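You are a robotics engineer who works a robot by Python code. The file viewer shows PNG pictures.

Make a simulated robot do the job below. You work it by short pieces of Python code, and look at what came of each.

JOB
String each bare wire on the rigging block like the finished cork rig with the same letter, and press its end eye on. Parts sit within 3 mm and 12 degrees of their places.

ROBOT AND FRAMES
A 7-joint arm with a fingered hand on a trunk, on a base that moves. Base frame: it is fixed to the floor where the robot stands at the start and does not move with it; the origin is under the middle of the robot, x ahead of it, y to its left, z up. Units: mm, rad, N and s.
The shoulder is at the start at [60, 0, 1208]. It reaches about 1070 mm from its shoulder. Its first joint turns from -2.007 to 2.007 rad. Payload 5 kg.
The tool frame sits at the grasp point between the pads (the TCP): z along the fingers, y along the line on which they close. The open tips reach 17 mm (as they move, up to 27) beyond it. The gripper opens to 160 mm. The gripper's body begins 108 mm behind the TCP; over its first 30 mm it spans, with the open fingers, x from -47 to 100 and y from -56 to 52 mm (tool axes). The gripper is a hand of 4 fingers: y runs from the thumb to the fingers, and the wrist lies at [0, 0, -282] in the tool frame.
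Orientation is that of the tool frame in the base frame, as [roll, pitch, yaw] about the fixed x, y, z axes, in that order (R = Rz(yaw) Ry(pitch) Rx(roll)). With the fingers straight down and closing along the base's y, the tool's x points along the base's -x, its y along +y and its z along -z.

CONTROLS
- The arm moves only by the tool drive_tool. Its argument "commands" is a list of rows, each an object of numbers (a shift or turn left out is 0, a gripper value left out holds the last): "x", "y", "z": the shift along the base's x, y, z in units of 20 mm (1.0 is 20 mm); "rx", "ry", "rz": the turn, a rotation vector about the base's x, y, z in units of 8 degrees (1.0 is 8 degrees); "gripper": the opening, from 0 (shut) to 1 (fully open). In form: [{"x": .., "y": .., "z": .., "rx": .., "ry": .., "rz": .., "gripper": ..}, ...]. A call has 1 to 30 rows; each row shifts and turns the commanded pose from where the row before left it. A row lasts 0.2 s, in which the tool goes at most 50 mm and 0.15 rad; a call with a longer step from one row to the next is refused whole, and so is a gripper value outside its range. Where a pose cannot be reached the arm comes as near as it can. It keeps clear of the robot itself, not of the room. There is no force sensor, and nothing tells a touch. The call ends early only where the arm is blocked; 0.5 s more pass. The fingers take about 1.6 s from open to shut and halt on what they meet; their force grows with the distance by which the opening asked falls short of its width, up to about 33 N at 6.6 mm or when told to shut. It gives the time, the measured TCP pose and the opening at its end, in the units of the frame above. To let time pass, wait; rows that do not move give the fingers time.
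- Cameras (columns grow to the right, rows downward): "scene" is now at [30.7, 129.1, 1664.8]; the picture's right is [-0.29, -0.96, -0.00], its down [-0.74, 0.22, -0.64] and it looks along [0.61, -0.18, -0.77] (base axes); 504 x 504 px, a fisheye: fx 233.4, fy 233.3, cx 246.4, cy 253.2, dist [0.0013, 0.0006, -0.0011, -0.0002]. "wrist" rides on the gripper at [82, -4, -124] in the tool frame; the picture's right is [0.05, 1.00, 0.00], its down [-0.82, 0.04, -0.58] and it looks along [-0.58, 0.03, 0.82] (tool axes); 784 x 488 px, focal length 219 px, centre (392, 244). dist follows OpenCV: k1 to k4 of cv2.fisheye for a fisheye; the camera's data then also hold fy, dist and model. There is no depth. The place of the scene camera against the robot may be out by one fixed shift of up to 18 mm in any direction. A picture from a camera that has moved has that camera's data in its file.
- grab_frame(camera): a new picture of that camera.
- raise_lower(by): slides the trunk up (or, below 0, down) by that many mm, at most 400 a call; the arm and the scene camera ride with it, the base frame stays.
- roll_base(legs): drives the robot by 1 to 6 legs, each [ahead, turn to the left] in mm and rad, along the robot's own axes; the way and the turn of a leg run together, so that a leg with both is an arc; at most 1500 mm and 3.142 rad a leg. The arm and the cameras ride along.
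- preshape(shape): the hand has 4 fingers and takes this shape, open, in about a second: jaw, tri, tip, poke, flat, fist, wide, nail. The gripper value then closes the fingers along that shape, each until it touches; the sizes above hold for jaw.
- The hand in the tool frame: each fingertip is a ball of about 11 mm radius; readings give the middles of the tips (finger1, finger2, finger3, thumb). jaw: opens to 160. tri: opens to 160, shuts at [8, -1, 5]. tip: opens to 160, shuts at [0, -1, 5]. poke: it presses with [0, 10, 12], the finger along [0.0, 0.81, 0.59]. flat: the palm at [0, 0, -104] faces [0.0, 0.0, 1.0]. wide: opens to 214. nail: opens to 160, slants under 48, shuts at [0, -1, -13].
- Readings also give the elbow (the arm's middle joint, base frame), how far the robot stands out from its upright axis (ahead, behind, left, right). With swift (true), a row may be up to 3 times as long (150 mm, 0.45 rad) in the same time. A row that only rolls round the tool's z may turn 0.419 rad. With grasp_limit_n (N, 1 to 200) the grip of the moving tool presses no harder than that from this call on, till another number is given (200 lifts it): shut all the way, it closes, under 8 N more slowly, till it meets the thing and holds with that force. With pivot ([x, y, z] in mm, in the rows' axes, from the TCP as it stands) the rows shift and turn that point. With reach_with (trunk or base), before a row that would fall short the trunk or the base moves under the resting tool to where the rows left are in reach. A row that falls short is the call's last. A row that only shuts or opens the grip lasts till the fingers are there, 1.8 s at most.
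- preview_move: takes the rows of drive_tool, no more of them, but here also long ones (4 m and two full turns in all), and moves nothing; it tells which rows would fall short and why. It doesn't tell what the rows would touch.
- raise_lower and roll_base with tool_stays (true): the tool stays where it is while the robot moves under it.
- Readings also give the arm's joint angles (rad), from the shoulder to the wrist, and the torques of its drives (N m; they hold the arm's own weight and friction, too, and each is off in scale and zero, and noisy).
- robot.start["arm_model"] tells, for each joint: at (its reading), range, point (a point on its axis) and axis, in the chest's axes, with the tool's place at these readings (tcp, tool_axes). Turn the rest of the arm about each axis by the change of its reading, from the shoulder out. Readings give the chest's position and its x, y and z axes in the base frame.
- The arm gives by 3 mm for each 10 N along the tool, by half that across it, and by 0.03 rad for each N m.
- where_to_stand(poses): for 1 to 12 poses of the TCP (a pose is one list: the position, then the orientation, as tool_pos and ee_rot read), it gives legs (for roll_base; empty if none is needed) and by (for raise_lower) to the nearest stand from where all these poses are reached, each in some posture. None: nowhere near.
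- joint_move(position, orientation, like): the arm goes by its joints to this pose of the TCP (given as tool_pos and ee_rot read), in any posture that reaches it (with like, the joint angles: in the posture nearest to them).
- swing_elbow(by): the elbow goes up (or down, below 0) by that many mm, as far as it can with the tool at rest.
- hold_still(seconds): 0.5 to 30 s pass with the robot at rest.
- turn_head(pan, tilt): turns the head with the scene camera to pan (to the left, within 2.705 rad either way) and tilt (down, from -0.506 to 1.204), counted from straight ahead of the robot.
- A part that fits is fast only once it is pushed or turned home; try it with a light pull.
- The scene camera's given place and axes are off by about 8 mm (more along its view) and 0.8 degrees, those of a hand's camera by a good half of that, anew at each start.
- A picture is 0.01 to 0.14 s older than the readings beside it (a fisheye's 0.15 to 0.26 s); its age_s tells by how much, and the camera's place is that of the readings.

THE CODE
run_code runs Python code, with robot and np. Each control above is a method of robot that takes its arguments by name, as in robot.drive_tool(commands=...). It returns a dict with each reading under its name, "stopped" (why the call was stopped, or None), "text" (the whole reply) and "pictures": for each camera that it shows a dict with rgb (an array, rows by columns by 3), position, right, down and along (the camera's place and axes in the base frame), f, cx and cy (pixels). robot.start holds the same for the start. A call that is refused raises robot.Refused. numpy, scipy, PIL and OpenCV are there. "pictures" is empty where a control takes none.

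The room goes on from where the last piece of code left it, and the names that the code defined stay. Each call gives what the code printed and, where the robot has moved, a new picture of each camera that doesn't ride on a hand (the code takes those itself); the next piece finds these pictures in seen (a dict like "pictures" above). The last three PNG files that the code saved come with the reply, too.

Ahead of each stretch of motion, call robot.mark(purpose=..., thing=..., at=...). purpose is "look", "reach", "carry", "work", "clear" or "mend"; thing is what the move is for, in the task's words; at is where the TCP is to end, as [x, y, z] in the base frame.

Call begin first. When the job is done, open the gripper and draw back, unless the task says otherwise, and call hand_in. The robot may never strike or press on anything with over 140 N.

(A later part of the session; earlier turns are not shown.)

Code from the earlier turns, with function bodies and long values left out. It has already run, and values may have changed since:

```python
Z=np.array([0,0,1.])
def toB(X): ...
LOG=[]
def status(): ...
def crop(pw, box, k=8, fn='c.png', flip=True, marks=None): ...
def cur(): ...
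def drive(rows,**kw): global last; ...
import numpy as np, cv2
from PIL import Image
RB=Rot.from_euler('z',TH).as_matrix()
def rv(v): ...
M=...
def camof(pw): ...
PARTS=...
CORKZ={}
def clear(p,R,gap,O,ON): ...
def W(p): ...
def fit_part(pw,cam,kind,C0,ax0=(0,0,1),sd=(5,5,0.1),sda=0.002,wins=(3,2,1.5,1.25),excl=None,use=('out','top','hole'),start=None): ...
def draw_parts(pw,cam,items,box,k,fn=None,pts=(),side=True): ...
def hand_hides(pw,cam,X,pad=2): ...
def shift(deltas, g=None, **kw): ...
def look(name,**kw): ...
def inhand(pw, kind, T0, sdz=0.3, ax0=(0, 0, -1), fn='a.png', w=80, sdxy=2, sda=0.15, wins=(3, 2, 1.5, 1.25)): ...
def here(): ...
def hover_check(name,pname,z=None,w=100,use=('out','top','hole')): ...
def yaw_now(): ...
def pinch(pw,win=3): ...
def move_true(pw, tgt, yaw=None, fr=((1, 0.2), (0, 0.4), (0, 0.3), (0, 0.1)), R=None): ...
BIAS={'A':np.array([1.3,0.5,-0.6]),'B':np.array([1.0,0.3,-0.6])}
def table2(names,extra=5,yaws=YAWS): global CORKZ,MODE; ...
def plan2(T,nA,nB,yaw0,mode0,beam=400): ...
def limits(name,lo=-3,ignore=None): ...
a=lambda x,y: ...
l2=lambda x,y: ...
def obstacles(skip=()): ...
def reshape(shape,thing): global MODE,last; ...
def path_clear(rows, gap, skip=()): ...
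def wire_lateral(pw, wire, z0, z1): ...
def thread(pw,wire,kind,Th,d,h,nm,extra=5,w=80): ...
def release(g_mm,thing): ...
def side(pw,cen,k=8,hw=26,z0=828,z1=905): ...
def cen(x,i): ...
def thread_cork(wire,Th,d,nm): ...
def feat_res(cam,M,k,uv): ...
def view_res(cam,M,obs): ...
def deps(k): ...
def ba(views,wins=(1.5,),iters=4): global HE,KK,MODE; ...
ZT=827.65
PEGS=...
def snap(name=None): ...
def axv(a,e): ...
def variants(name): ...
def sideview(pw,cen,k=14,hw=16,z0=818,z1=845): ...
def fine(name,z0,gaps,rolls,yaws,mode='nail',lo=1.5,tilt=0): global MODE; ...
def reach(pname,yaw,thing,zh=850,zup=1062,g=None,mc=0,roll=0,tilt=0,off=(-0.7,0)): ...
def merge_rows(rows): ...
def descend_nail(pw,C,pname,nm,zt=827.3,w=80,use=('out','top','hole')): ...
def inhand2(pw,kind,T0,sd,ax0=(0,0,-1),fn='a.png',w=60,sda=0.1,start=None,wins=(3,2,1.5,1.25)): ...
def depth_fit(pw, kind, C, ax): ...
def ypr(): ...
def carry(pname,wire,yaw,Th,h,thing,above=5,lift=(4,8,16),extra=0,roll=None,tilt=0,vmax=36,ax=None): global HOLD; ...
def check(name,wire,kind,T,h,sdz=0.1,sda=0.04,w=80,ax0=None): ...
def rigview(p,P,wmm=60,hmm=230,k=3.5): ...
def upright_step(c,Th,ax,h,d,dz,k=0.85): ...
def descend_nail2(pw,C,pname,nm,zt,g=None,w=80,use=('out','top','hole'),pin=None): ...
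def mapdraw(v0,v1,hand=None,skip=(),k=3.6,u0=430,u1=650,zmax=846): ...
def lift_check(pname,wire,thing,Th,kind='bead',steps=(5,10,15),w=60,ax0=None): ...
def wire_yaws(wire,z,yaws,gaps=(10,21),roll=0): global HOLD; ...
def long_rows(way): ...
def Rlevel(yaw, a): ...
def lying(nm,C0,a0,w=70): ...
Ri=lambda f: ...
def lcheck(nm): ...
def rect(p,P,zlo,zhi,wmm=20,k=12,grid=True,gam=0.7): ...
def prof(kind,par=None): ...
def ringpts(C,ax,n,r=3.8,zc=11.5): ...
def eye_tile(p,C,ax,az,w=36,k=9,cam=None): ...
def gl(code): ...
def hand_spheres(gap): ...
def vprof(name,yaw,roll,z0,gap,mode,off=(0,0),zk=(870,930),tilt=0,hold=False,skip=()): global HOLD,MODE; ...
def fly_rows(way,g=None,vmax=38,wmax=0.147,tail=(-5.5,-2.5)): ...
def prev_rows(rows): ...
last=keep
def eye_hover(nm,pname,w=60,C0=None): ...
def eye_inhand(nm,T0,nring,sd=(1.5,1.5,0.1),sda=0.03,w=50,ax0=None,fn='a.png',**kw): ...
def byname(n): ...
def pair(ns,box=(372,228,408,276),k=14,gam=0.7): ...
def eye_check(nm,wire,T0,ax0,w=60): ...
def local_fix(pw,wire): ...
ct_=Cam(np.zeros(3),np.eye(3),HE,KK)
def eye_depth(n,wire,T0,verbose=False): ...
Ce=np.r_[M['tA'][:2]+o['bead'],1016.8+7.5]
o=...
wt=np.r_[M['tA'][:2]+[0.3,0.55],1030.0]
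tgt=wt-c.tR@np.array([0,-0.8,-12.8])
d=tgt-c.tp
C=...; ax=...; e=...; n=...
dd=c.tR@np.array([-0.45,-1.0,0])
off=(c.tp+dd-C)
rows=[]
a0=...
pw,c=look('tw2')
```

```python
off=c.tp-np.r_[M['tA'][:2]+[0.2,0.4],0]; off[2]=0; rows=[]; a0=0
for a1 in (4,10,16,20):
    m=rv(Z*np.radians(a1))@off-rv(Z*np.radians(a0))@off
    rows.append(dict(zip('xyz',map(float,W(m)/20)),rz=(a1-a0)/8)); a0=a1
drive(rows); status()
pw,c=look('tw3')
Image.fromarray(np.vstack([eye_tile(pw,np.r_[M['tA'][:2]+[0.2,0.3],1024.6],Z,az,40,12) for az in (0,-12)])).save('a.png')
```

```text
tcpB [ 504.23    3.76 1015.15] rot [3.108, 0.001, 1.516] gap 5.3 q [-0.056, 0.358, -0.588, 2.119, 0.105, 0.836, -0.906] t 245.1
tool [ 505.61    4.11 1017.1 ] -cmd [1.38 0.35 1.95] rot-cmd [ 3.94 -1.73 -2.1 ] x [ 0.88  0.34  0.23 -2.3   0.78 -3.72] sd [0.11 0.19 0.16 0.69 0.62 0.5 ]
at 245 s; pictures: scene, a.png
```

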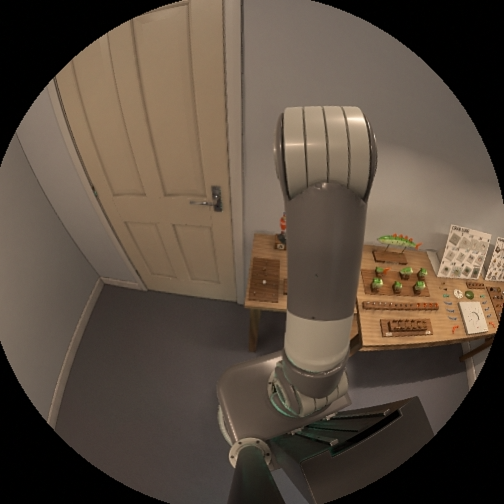

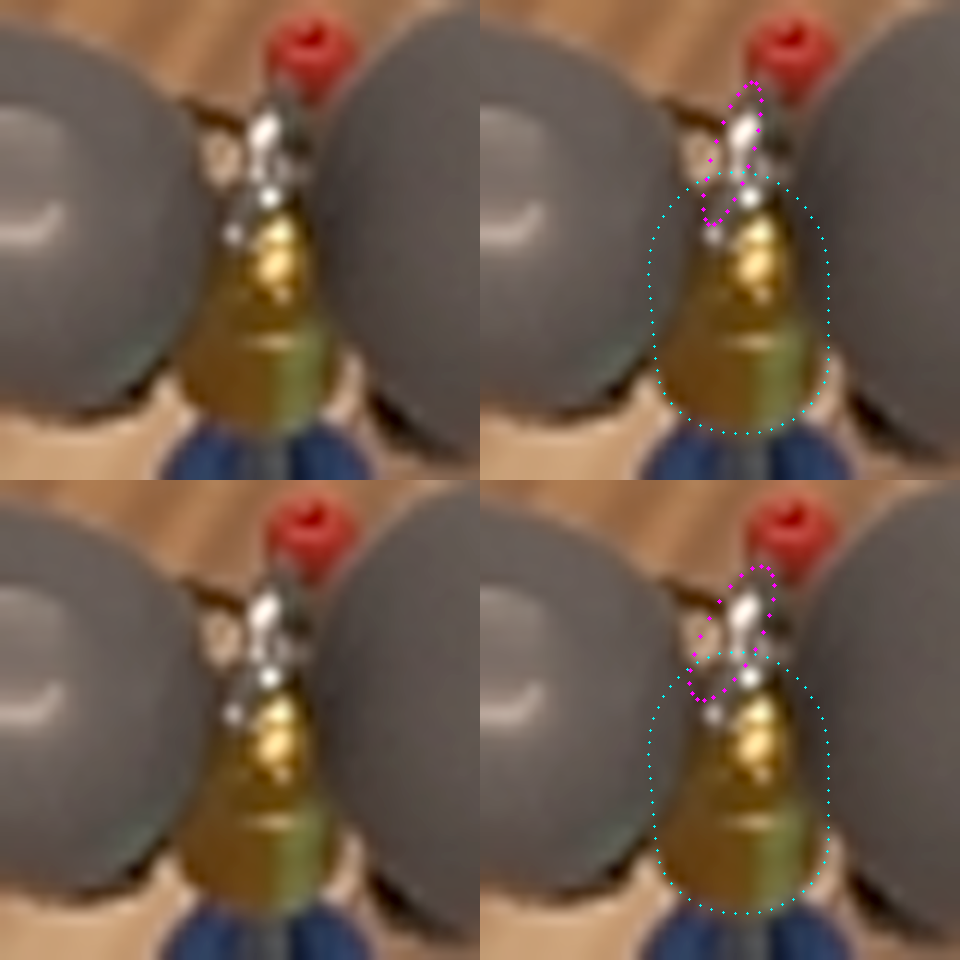

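```python
release(22,'end eye on wire A')
pw,c=look('tw4'); o=local_fix(pw,'A')
C,ax,e,n=fit_part(pw,c,'eye',np.r_[M['tA'][:2]+o['bead'],1024.6],sd=(0.1,0.1,3),sda=0.03,use=('out',),wins=(2,1.5,1.25)); print('eye bottom',C[2]-7.5,ax,e,n)
Image.fromarray(np.vstack([eye_tile(pw,C,ax,az,40,12) for az in (0,-12)])).save('b.png')
```

```text
gap 22.4
tool [ 505.22    3.78 1016.25] -cmd [0.98 0.01 1.11] rot-cmd [ 4.83 -1.81 -1.18] x [ 0.34 -0.2  -0.2  -3.01  0.45 -0.86] sd [0.11 0.18 0.13 0.68 0.63 0.5 ]
top bead [0.29 0.64] 0.18 71
cork A [0.26 0.6 ] 0.27 143
cork B [-0.14  0.4 ] 0.18 107
eye bottom 1017.2439495471267 [-0.02 -0.    1.  ] 0.154860730157651 45
at 247 s; pictures: scene, b.png
```

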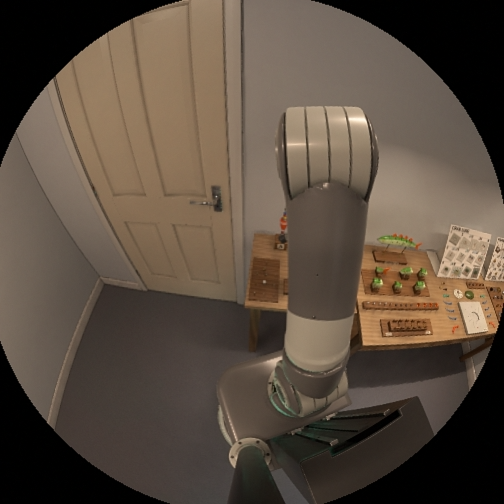

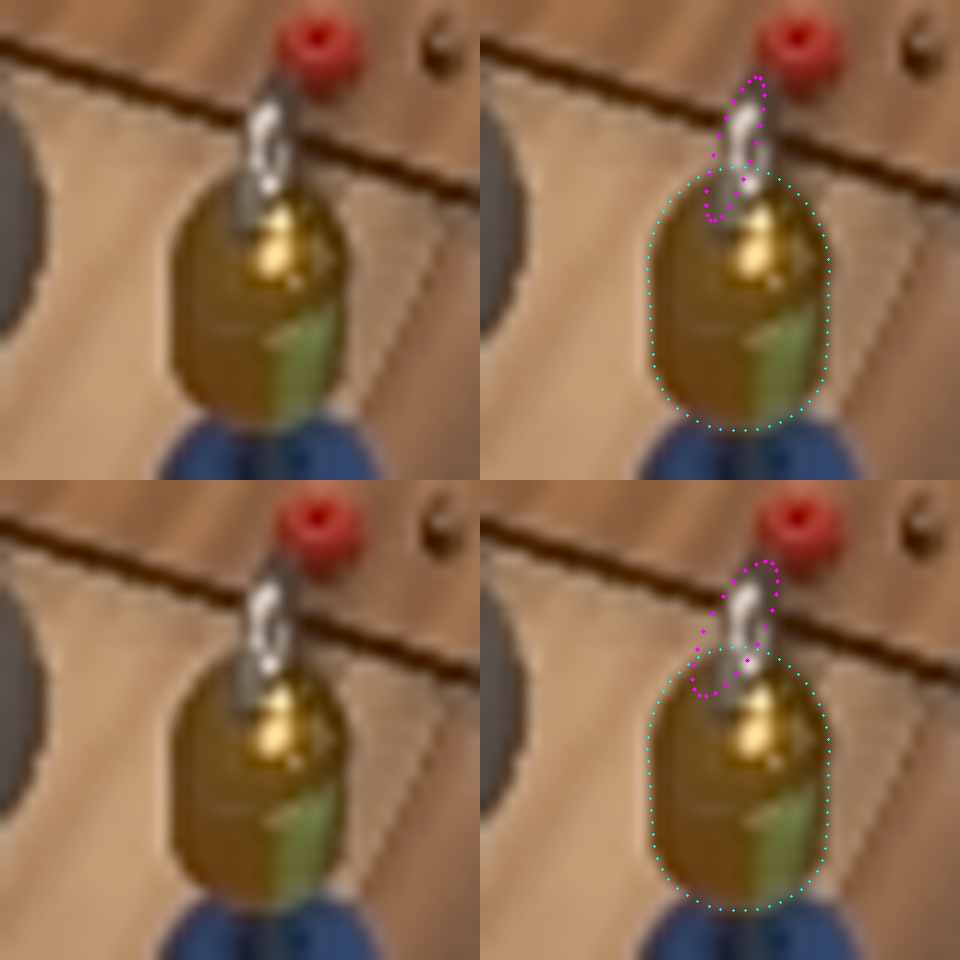

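```python
ok=reach('wh2',223.5,'white bead for wire B',zh=851,zup=1068,g=16/160,roll=-1)
if ok: pw,c,C=hover_check('h_wh2','wh2',w=120)
```

```text
15 (np.float64(16.064231557723957), 'thumb', 'peg', array([515., 122., 851.])) every row is in reach
tcpB [515.21 122.49 851.  ] rot [3.127, 0.0, 0.347] gap 15.9 q [-0.251, 0.791, -0.517, 2.035, 0.621, 0.588, 0.241] t 250.0
tool [516.96 122.24 851.77] -cmd [ 1.76 -0.25  0.77] rot-cmd [ 4.63 -1.05  1.78] x [ 0.35 -0.59  0.3   0.74  0.95 -0.87] sd [0.09 0.1  0.07 0.45 0.79 0.77]
part [515.59 122.02 833.67] moved [-0.32 -0.47  0.02] res 0.45 79 in tool [-1.14 -1.01 18.09] pinch (array([0.21, 0.01]), np.float64(16.534807461479296))
at 250 s; pictures: scene, a.png
```

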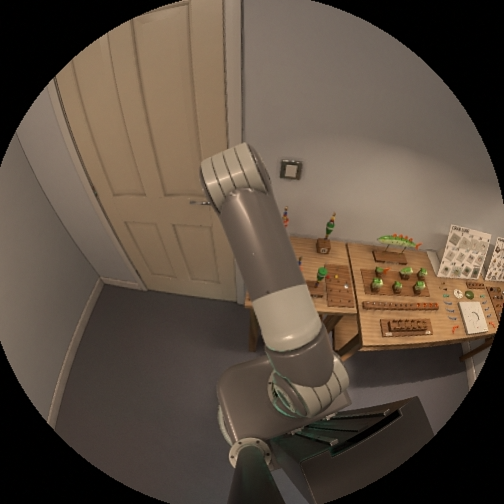

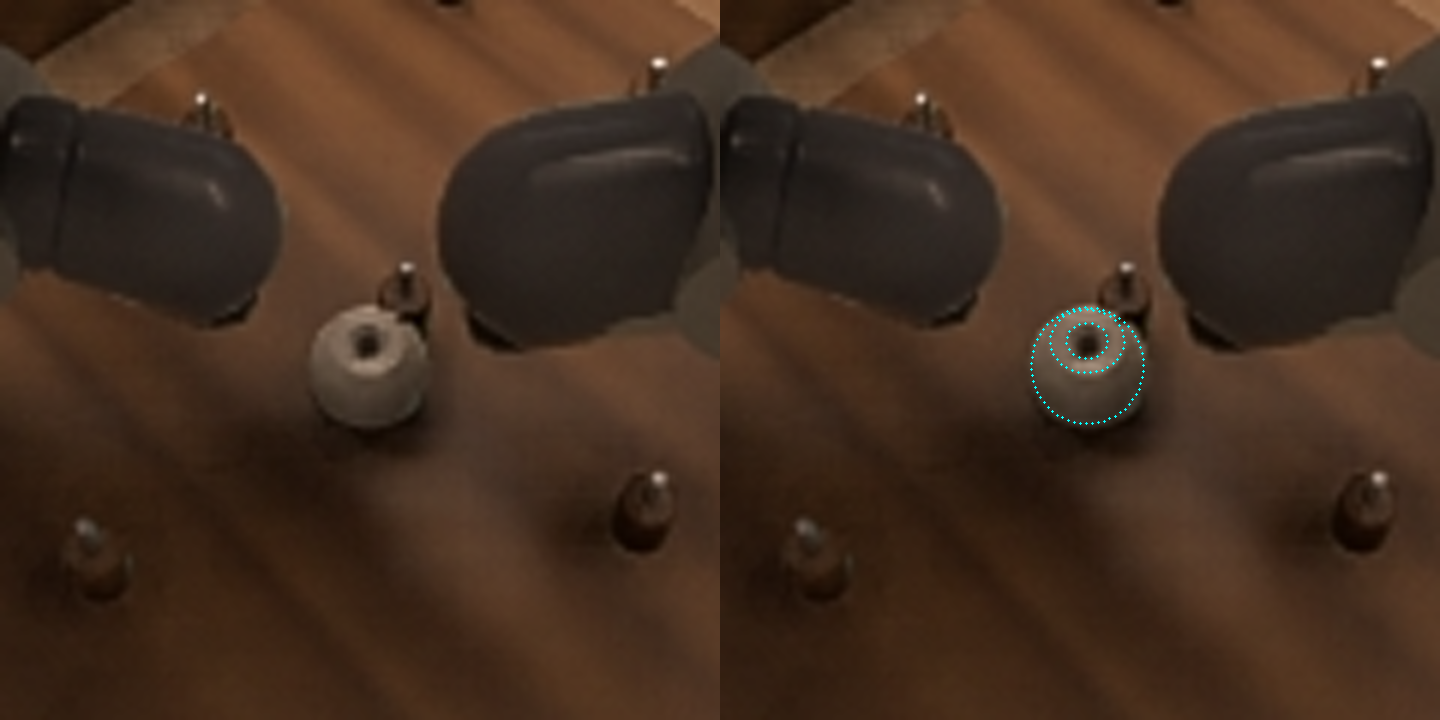

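```python
PINL=np.array([0.1,-0.7,0])
pw,c,C2=descend_nail2(pw,C,'wh2','d_wh2',827.2,pin=PINL)
print(last['fingertips'],last['finger_gap']); crop(pw,(290,200,510,360),k=6,fn='b.png');
```

```text
tool [516.74 122.41 829.47] -cmd [2.45 0.78 3.04] rot-cmd [5.62 0.65 2.07] x [-0.95  0.22  1.    1.64  1.29 -0.52] sd [0.19 0.19 0.23 0.61 0.72 0.87]
part [515.43 122.47 833.67] moved [-0.15  0.45  0.02] res 0.47 82 in tool [-0.9  -0.89 -4.22] pinch (array([1.2 , 0.28]), np.float64(15.573611077237942))
[[30.5, 125.4, -15.0], [0.3, 18.5, -12.5], [-30.2, 125.5, -15.0], [0.8, -21.0, -14.1]] 15.9
at 251 s; pictures: scene, a.png, b.png
```

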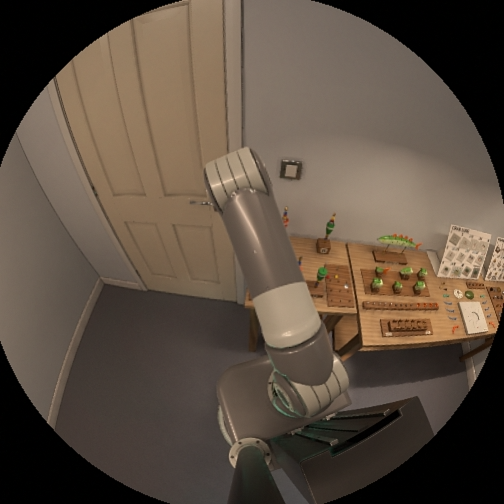

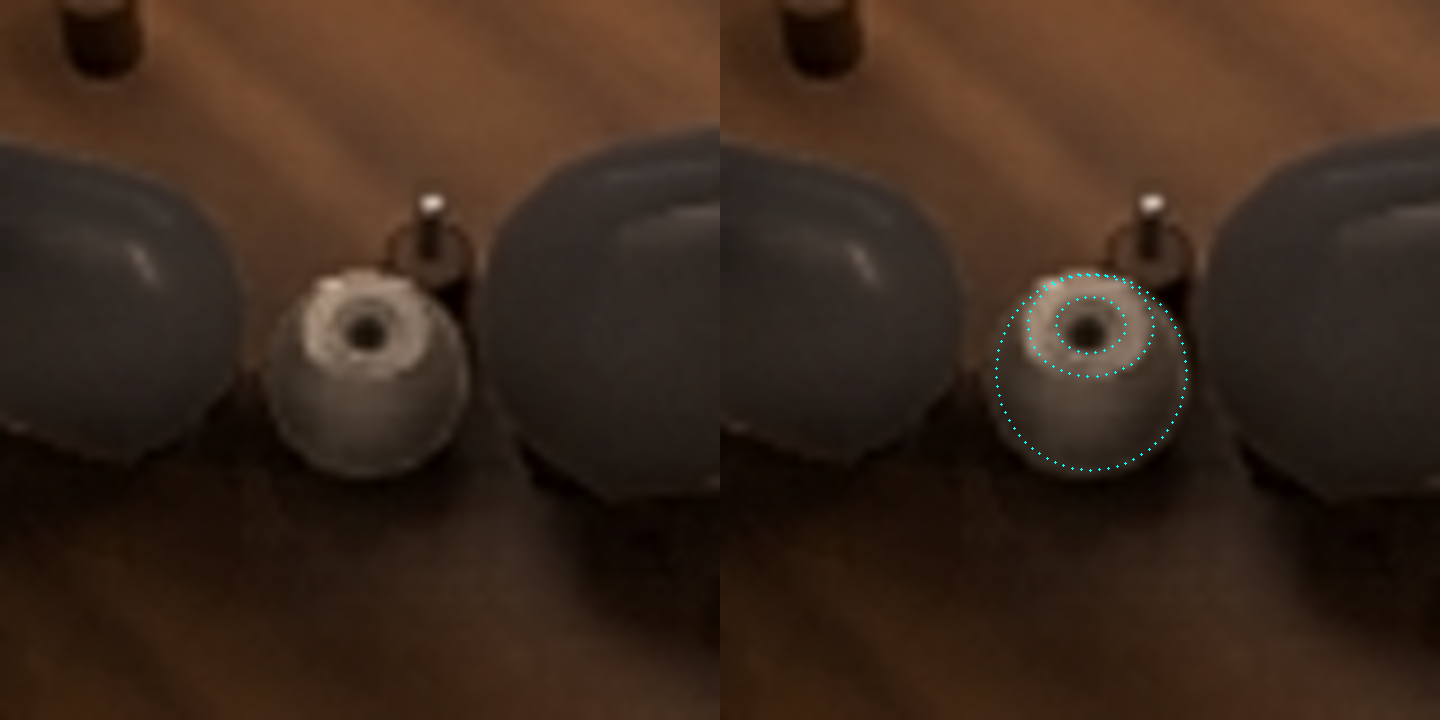

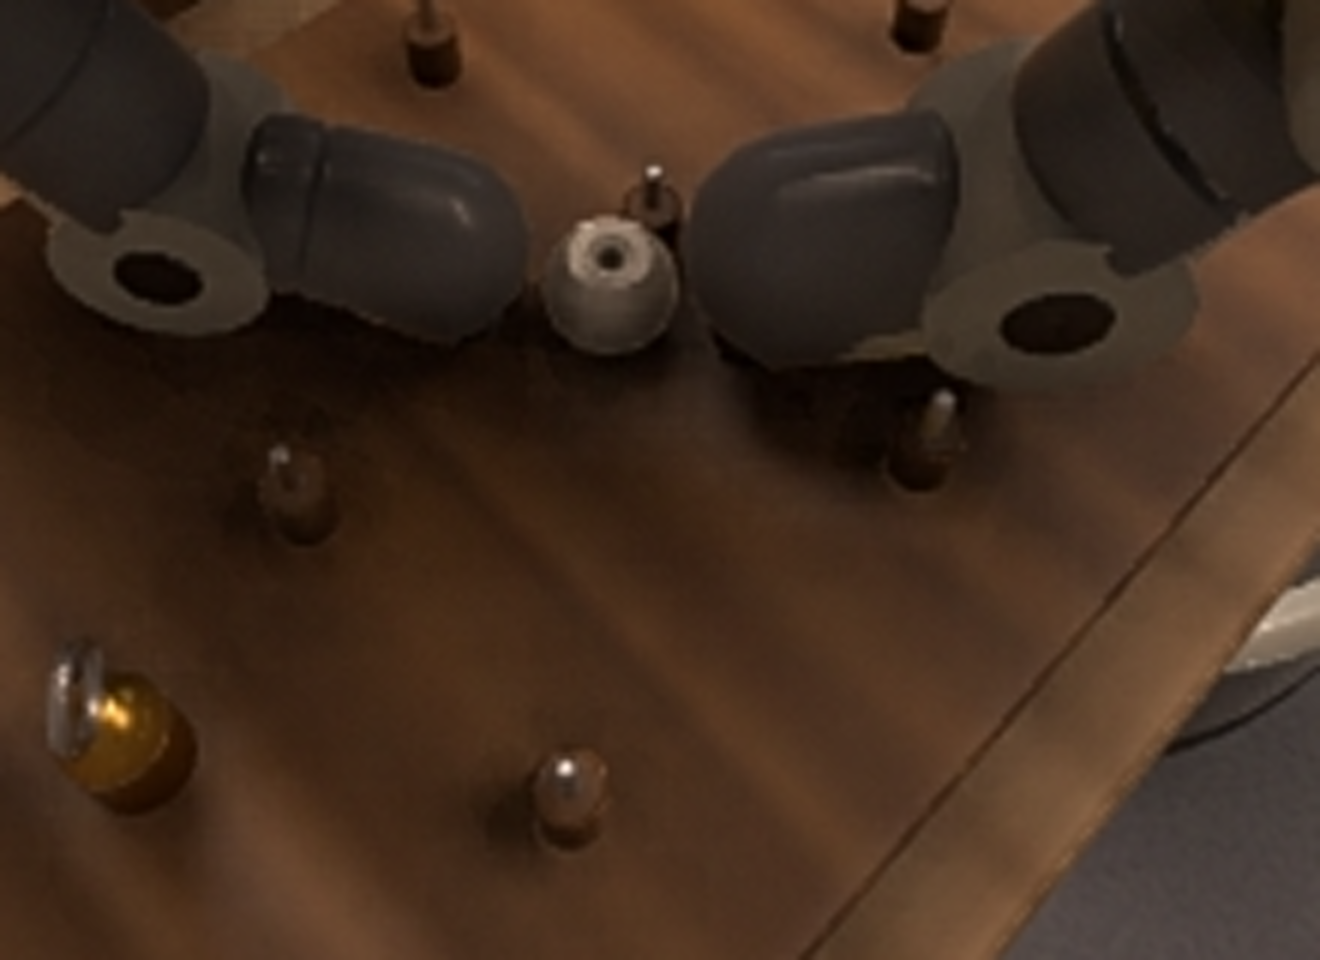

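```python
for n in ('h_redR2','d_redR2','d_blue1','h_wh2','d_wh2'):
    p=byname(n); print(n,toB(p['tcp'])-RB.T@p['cmd'][0],camof(p).tp-RB.T@p['cmd'][0])
print(last['joint torques'],pw['obs'].keys())
pts=[(np.array([u,v,ZT+13.5]),(255,0,255)) for u,v in PEGS if v>0]+[(np.array([u,v,ZT]),(0,255,0)) for u,v in PEGS if v>0]
draw_parts(pw,c,[('bead',C2,Z),('eye',PARTS['eye1'][1],Z)],(285,185,465,365),4,'a.png',pts=pts)
O,ON=obstacles(('wh2',)); print(clear(c.tp,c.tR,16,O,ON))
```

```text
h_redR2 [ 0.85 -1.84  0.2 ] [ 1.35 -0.64  0.86]
d_redR2 [ 1.99 -0.68  0.06] [ 1.85 -0.08  1.39]
d_blue1 [ 2.19 -0.39  1.39] [ 1.33 -0.95  0.94]
h_wh2 [1.61 0.27 0.6 ] [ 1.76 -0.25  0.77]
d_wh2 [3.16 0.43 1.77] [2.45 0.78 3.04]
[-0.84, -24.74, -4.65, -4.91, 0.08, -0.15, -0.05] dict_keys([('top', 'trL', 0), ('top', 'trL', 3), ('top', 'table', 0), ('top', 'table', 3), ('part', 'wh2')])
(np.float64(3.289546387529974), 'thumb', 'peg')
at 251 s; pictures: a.png
```

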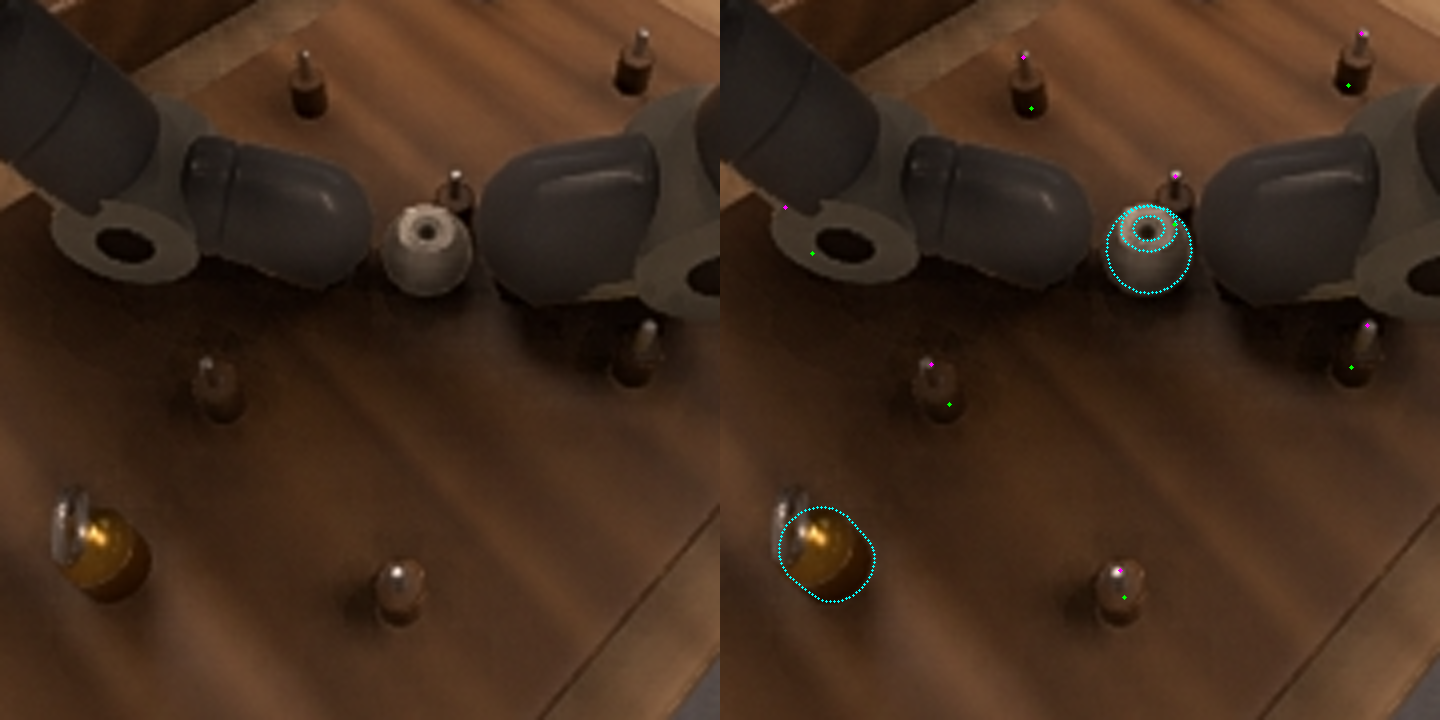

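```python
drive([{'z':-0.4/20},{'gripper':0.0}],grasp_limit_n=3); print(last['finger_gap'],last['fingertips'])
pw,c=look('c_wh2',gone={'wh2'})
Th,ax=inhand(pw,'bead',np.array([0.3,-0.9,-6.1]),sdz=0.1,sda=0.05,fn='b.png',w=60)
def lift_check(pname,wire,thing,Th,kind='bead',steps=(5,10,15),w=60,ax0=None):
    robot.mark(purpose='carry',thing=thing,at=list(map(float,W(M['t'+wire]+[0,0,-12]))))
    shift([(0,0,s) for s in steps]); print(last['finger_gap'],last['fingertips'])
    pw,c=look('l_'+pname,gone={pname})
    T2,ax=inhand2(pw,kind,Th,(2,2,0.5),w=w,sda=0.1,ax0=ax0 if ax0 is not None else tuple((RB.T@cur()[1]).T@Z))
    return pw,c,T2,ax
if last['finger_gap']>6 and np.hypot(Th[0]-0.1,Th[1]+0.9)<1.8: pw,c,Th2,ax2=lift_check('wh2','B','white bead for wire B',Th)
```

```text
9.8 [[29.6, 115.0, -7.2], [0.4, 15.2, -12.1], [-29.6, 116.4, -8.8], [0.2, -16.8, -14.4]]
tool [515.66 121.92 828.66] -cmd [1.37 0.3  2.64] rot-cmd [4.18 0.89 1.63] x [-0.48 -0.16  1.01  1.51  0.58 -0.21] sd [0.1  0.12 0.07 0.45 0.9  0.79]
in hand [ 0.91 -0.3  -6.13] axis [-0.03 -0.01 -1.  ] tilt deg 2.1 res 0.43 64
8.3 [[29.8, 111.5, -4.4], [-0.9, 13.9, -11.9], [-30.7, 111.7, -4.3], [0.2, -16.8, -14.4]]
tool [514.45 123.17 858.37] -cmd [0.16 1.55 2.34] rot-cmd [3.65 1.68 1.6 ] x [-0.24  0.43  1.53  0.92  0.26 -0.15] sd [0.12 0.13 0.08 0.54 0.97 0.78]
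in hand [ 3.88 -0.66 -5.77] axis [-0.2   0.04 -0.98] res 0.31 57
at 253 s; pictures: scene, b.png, a.png
```

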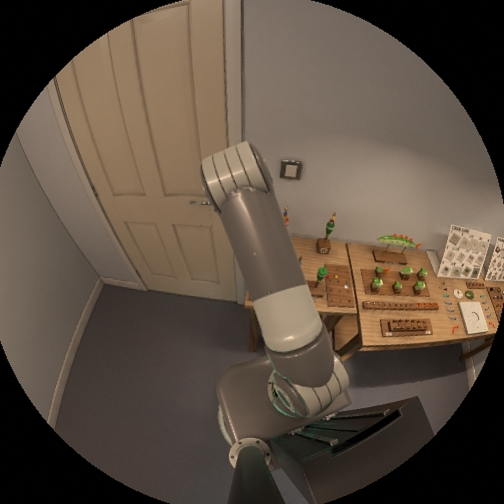

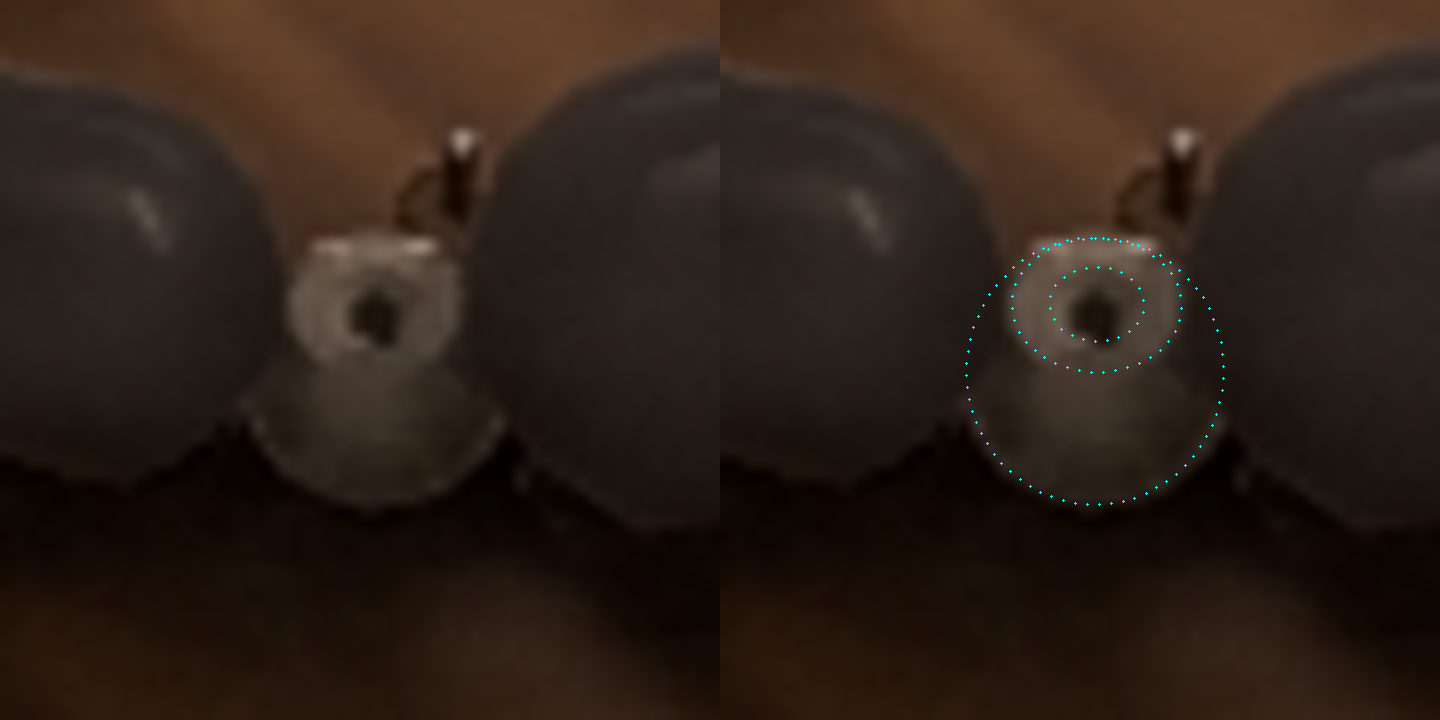

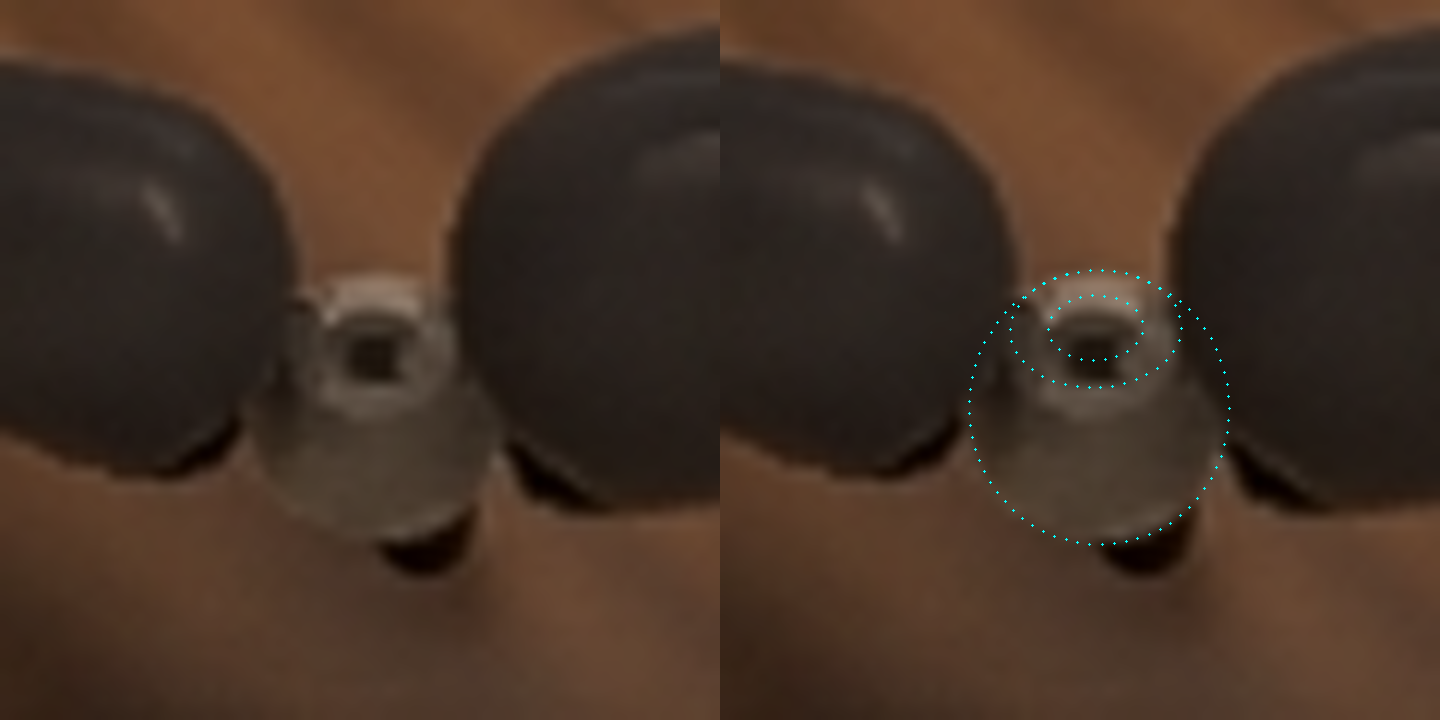

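```python
names=[p.get('name') for p in LOG]; i=names.index('l7b'); print(names[i-4:i+8])
ims=[]
for n in names[i:i+4]+['l_wh2']:
    p=byname(n); im=crop(p,(366,222,414,276),k=6,fn=None); ims.append((255*(im/255.)**0.6).astype('uint8'))
    T,ax,e,k_=fit_part(p,ct_,'bead',np.array([0.5,-0.8,-1.0]),(0,0,-1),sd=(2,2,0.05),sda=0.1,wins=(3,2,1.5,1.25),excl=lambda q,N:hand_hides(p,ct_,ct_.ray(q),0.0))
    cc=camof(p) if 'x' in p else None
    print(n,p['gap'],T,ax,round(e,2), None if cc is None else cc.tR.T@(np.r_[M['tB'][:2],cc.tp[2]+1]-cc.tp), None if cc is None else cc.tp)
Image.fromarray(np.hstack(ims)).save('b.png')
Th2,ax2=inhand2(pw,'bead',np.array([0.7,-0.6,-1.3]),(1,1,0.3),w=50,sda=0.1,ax0=(0,0,-1))
```

```text
['h7', 'g7', 'c_blue2', 'l7', 'l7b', 't7', 't7c', 'rB2', 'h_brassR2', 'd_brassR2', 'c_brassR2', 'w_brassR2']
l7b 7.8 [ 1.47 -0.84 -1.  ] [-0.04  0.03 -1.  ] 0.18 [ 99.75 113.66   3.93] [ 489.08 -246.43  857.07]
t7 7.8 [ 1.47 -0.76 -1.  ] [-0.02  0.02 -1.  ] 0.13 [ 1.24 -0.61 -1.02] [ 505.46  -96.97 1039.81]
t7c 7.8 [ 0.38 -0.94 -1.  ] [ 0.02  0.03 -1.  ] 0.17 [ 1.25 -1.16 -1.06] [ 505.99  -96.84 1016.36]
rB2 158.8 [ 2.2  -1.08 -1.  ] [ 0.02  0.06 -1.  ] 0.41 [ 0.65 -1.28 -1.06] [ 505.95  -96.23 1016.28]
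l_wh2 8.3 [ 1.04 -0.49 -1.  ] [-0.04  0.03 -1.  ] 0.26 [-157.8   152.34    0.83] [514.45 123.17 858.37]
in hand [ 1.22 -0.5  -1.37] axis [-0.03  0.03 -1.  ] res 0.25 67
at 253 s; pictures: b.png, a.png
```

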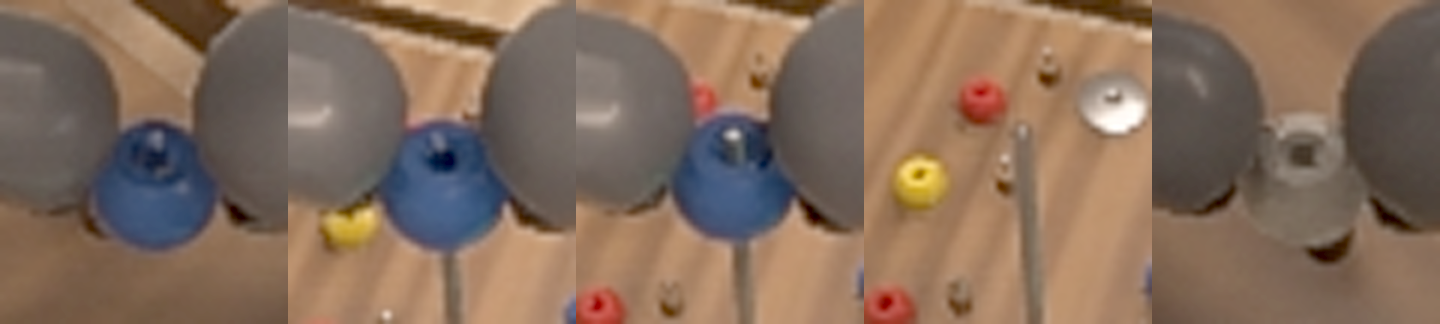

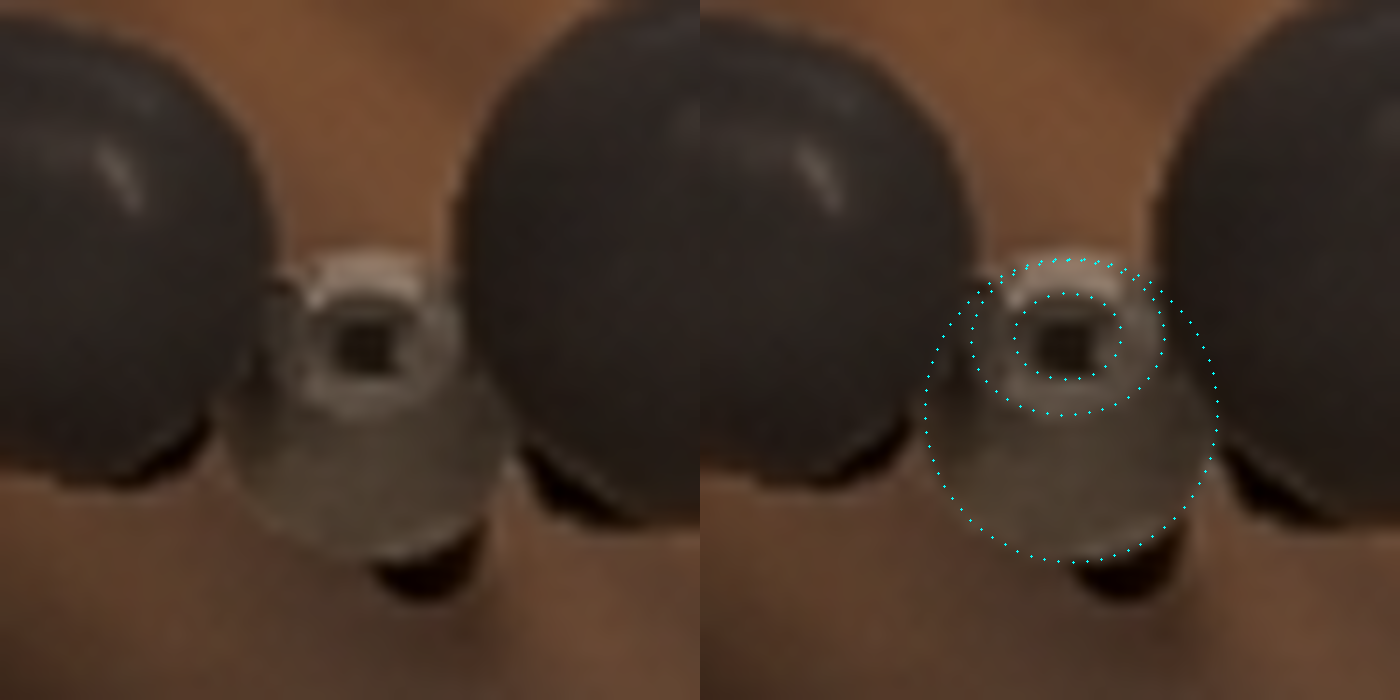

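```python
wire_yaws('B',1008,range(220,360,10))
Th=np.array([1.3,-0.5,-1.5]); BIAS['B']=np.array([1.5,-0.4,-0.2])
ok=carry('wh2','B',285,Th,12,'white bead for wire B',lift=(16,),vmax=30,extra=8,roll=-2)
if ok: pw,c,Th,ax,d=check('w_wh2','B','bead',Th,12,sdz=0.2); print(wire_lateral(pw,'B',985,1014))
```

```text
220:35 230:47 240:57 250:63 260:64 270:63 280:63 290:51 300:37 310:22 320:7 330:-6 340:-21 350:-13
17 (np.float64(7.8102978979014495), 'thumb', 'wireA', array([ 509.,   16., 1058.])) every row is in reach
tcpB [ 503.87  -96.66 1037.39] rot [3.109, 0.0, 1.417] gap 8.3 q [0.147, 0.356, -0.614, 2.056, 0.07, 0.918, -1.037] t 257.3
tool [ 505.17  -96.36 1037.89] -cmd [1.3  0.31 0.5 ] rot-cmd [5.16 0.16 5.65] x [ 0.3  -0.03  0.41 -0.18  1.05 -0.08] sd [0.13 0.28 0.18 0.97 0.7  0.62]
in hand [ 1.14 -0.61 -1.57] axis [-0.03  0.04 -1.  ] tilt deg 1.9 res 0.41 54
offset [ 0.39 -0.69 -5.78] in tool [-0.77  0.03  5.78] gap 8.3
(-0.6943720601913559, -0.034434938746214255, 0.066248156925889, array([-0.94, -0.33,  0.  ]))
at 257 s; pictures: scene, a.png
```

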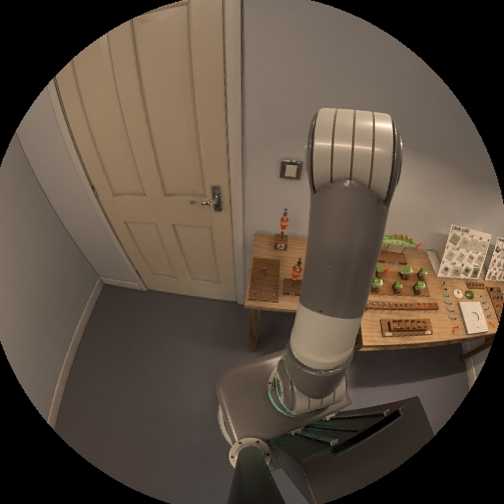

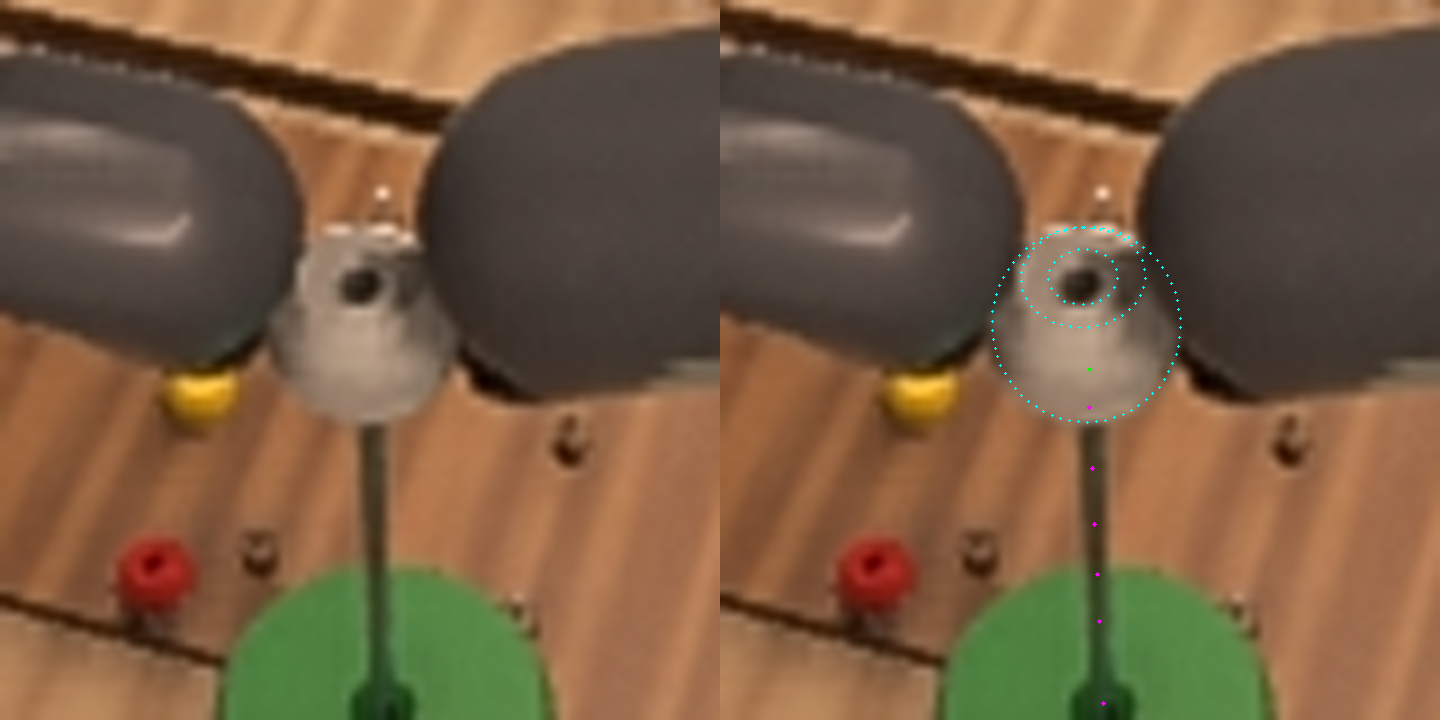

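```python
ok=thread(pw,'B','bead',Th,d*np.array([1.2,1.2,1]),12,'t_wh2',extra=4)
for r_ in (0,-2,-4,-6,-8): fine('discR',828.2,(22,13),(r_,),range(35,376,2),lo=-0.7)
```

```text
lateral -0.22 -0.03 d [ 0.59 -0.79 -5.78]
tool [ 505.76  -97.4  1016.61] -cmd [ 1.43 -0.1   1.  ] rot-cmd [5.46 0.18 5.38] x [ 0.18 -0.34  0.21 -0.56  2.24  0.19] sd [0.12 0.27 0.18 0.92 0.72 0.64]
in hand [ 1.31 -0.88 -1.59] axis [-0.02  0.02 -1.  ] tilt deg 1.8 res 0.24 67
offset [-0.08  0.25 15.5 ] in tool [  0.27   0.44 -15.49] gap 8.3
threaded
discR 0 309:-0.7(thu-peg)
discR -2 311:-0.2(thu-peg)
discR -4 127:-0.1(thu-peg) 311:-0.5(thu-peg) 313:0.4(thu-peg) 315:-0.3(fin-peg)
discR -6 127:-0.5(thu-yelR) 311:-0.7(thu-peg) 313:0.2(thu-peg) 315:1.0(thu-peg) 317:0.6(fin-peg) 319:0.0(fin-peg) 321:-0.6(fin-peg) 335:-0.6(fin-peg) 337:0.0(fin-peg) 339:-0.5(spl-block)
discR -8 35:0.6(thu-peg) 37:-0.1(thu-peg) 313:0.0(thu-peg) 315:0.8(thu-peg) 317:1.6(thu-peg) 319:1.5(fin-peg) 321:1.0(fin-peg) 323:0.6(fin-peg) 325:0.3(fin-peg) 327:0.2(fin-peg) 329:0.2(fin-peg) 331:0.3(fin-peg) 333:0.5(fin-peg) 335:0.9(fin-peg) 337:1.5(fin-peg) 339:2.1(fin-peg) 341:2.2(spl-block) 343:2.1(spl-block) 345:2.1(spl-block) 347:2.1(spl-block) 349:2.1(spl-block) 351:2.1(spl-block) 353:2.1(spl-block) 355:1.8(spl-wireB) 357:1.5(spl-wireB) 359:2.1(spl-block) 361:2.1(spl-block) 363:2.1(spl-block) 365:2.1(spl-block) 367:2.3(spl-block) 369:2.4(spl-block) 371:2.1(spl-block) 373:2.1(spl-block) 375:2.1(spl-block)
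at 259 s; pictures: scene, a.png, thr.png
```

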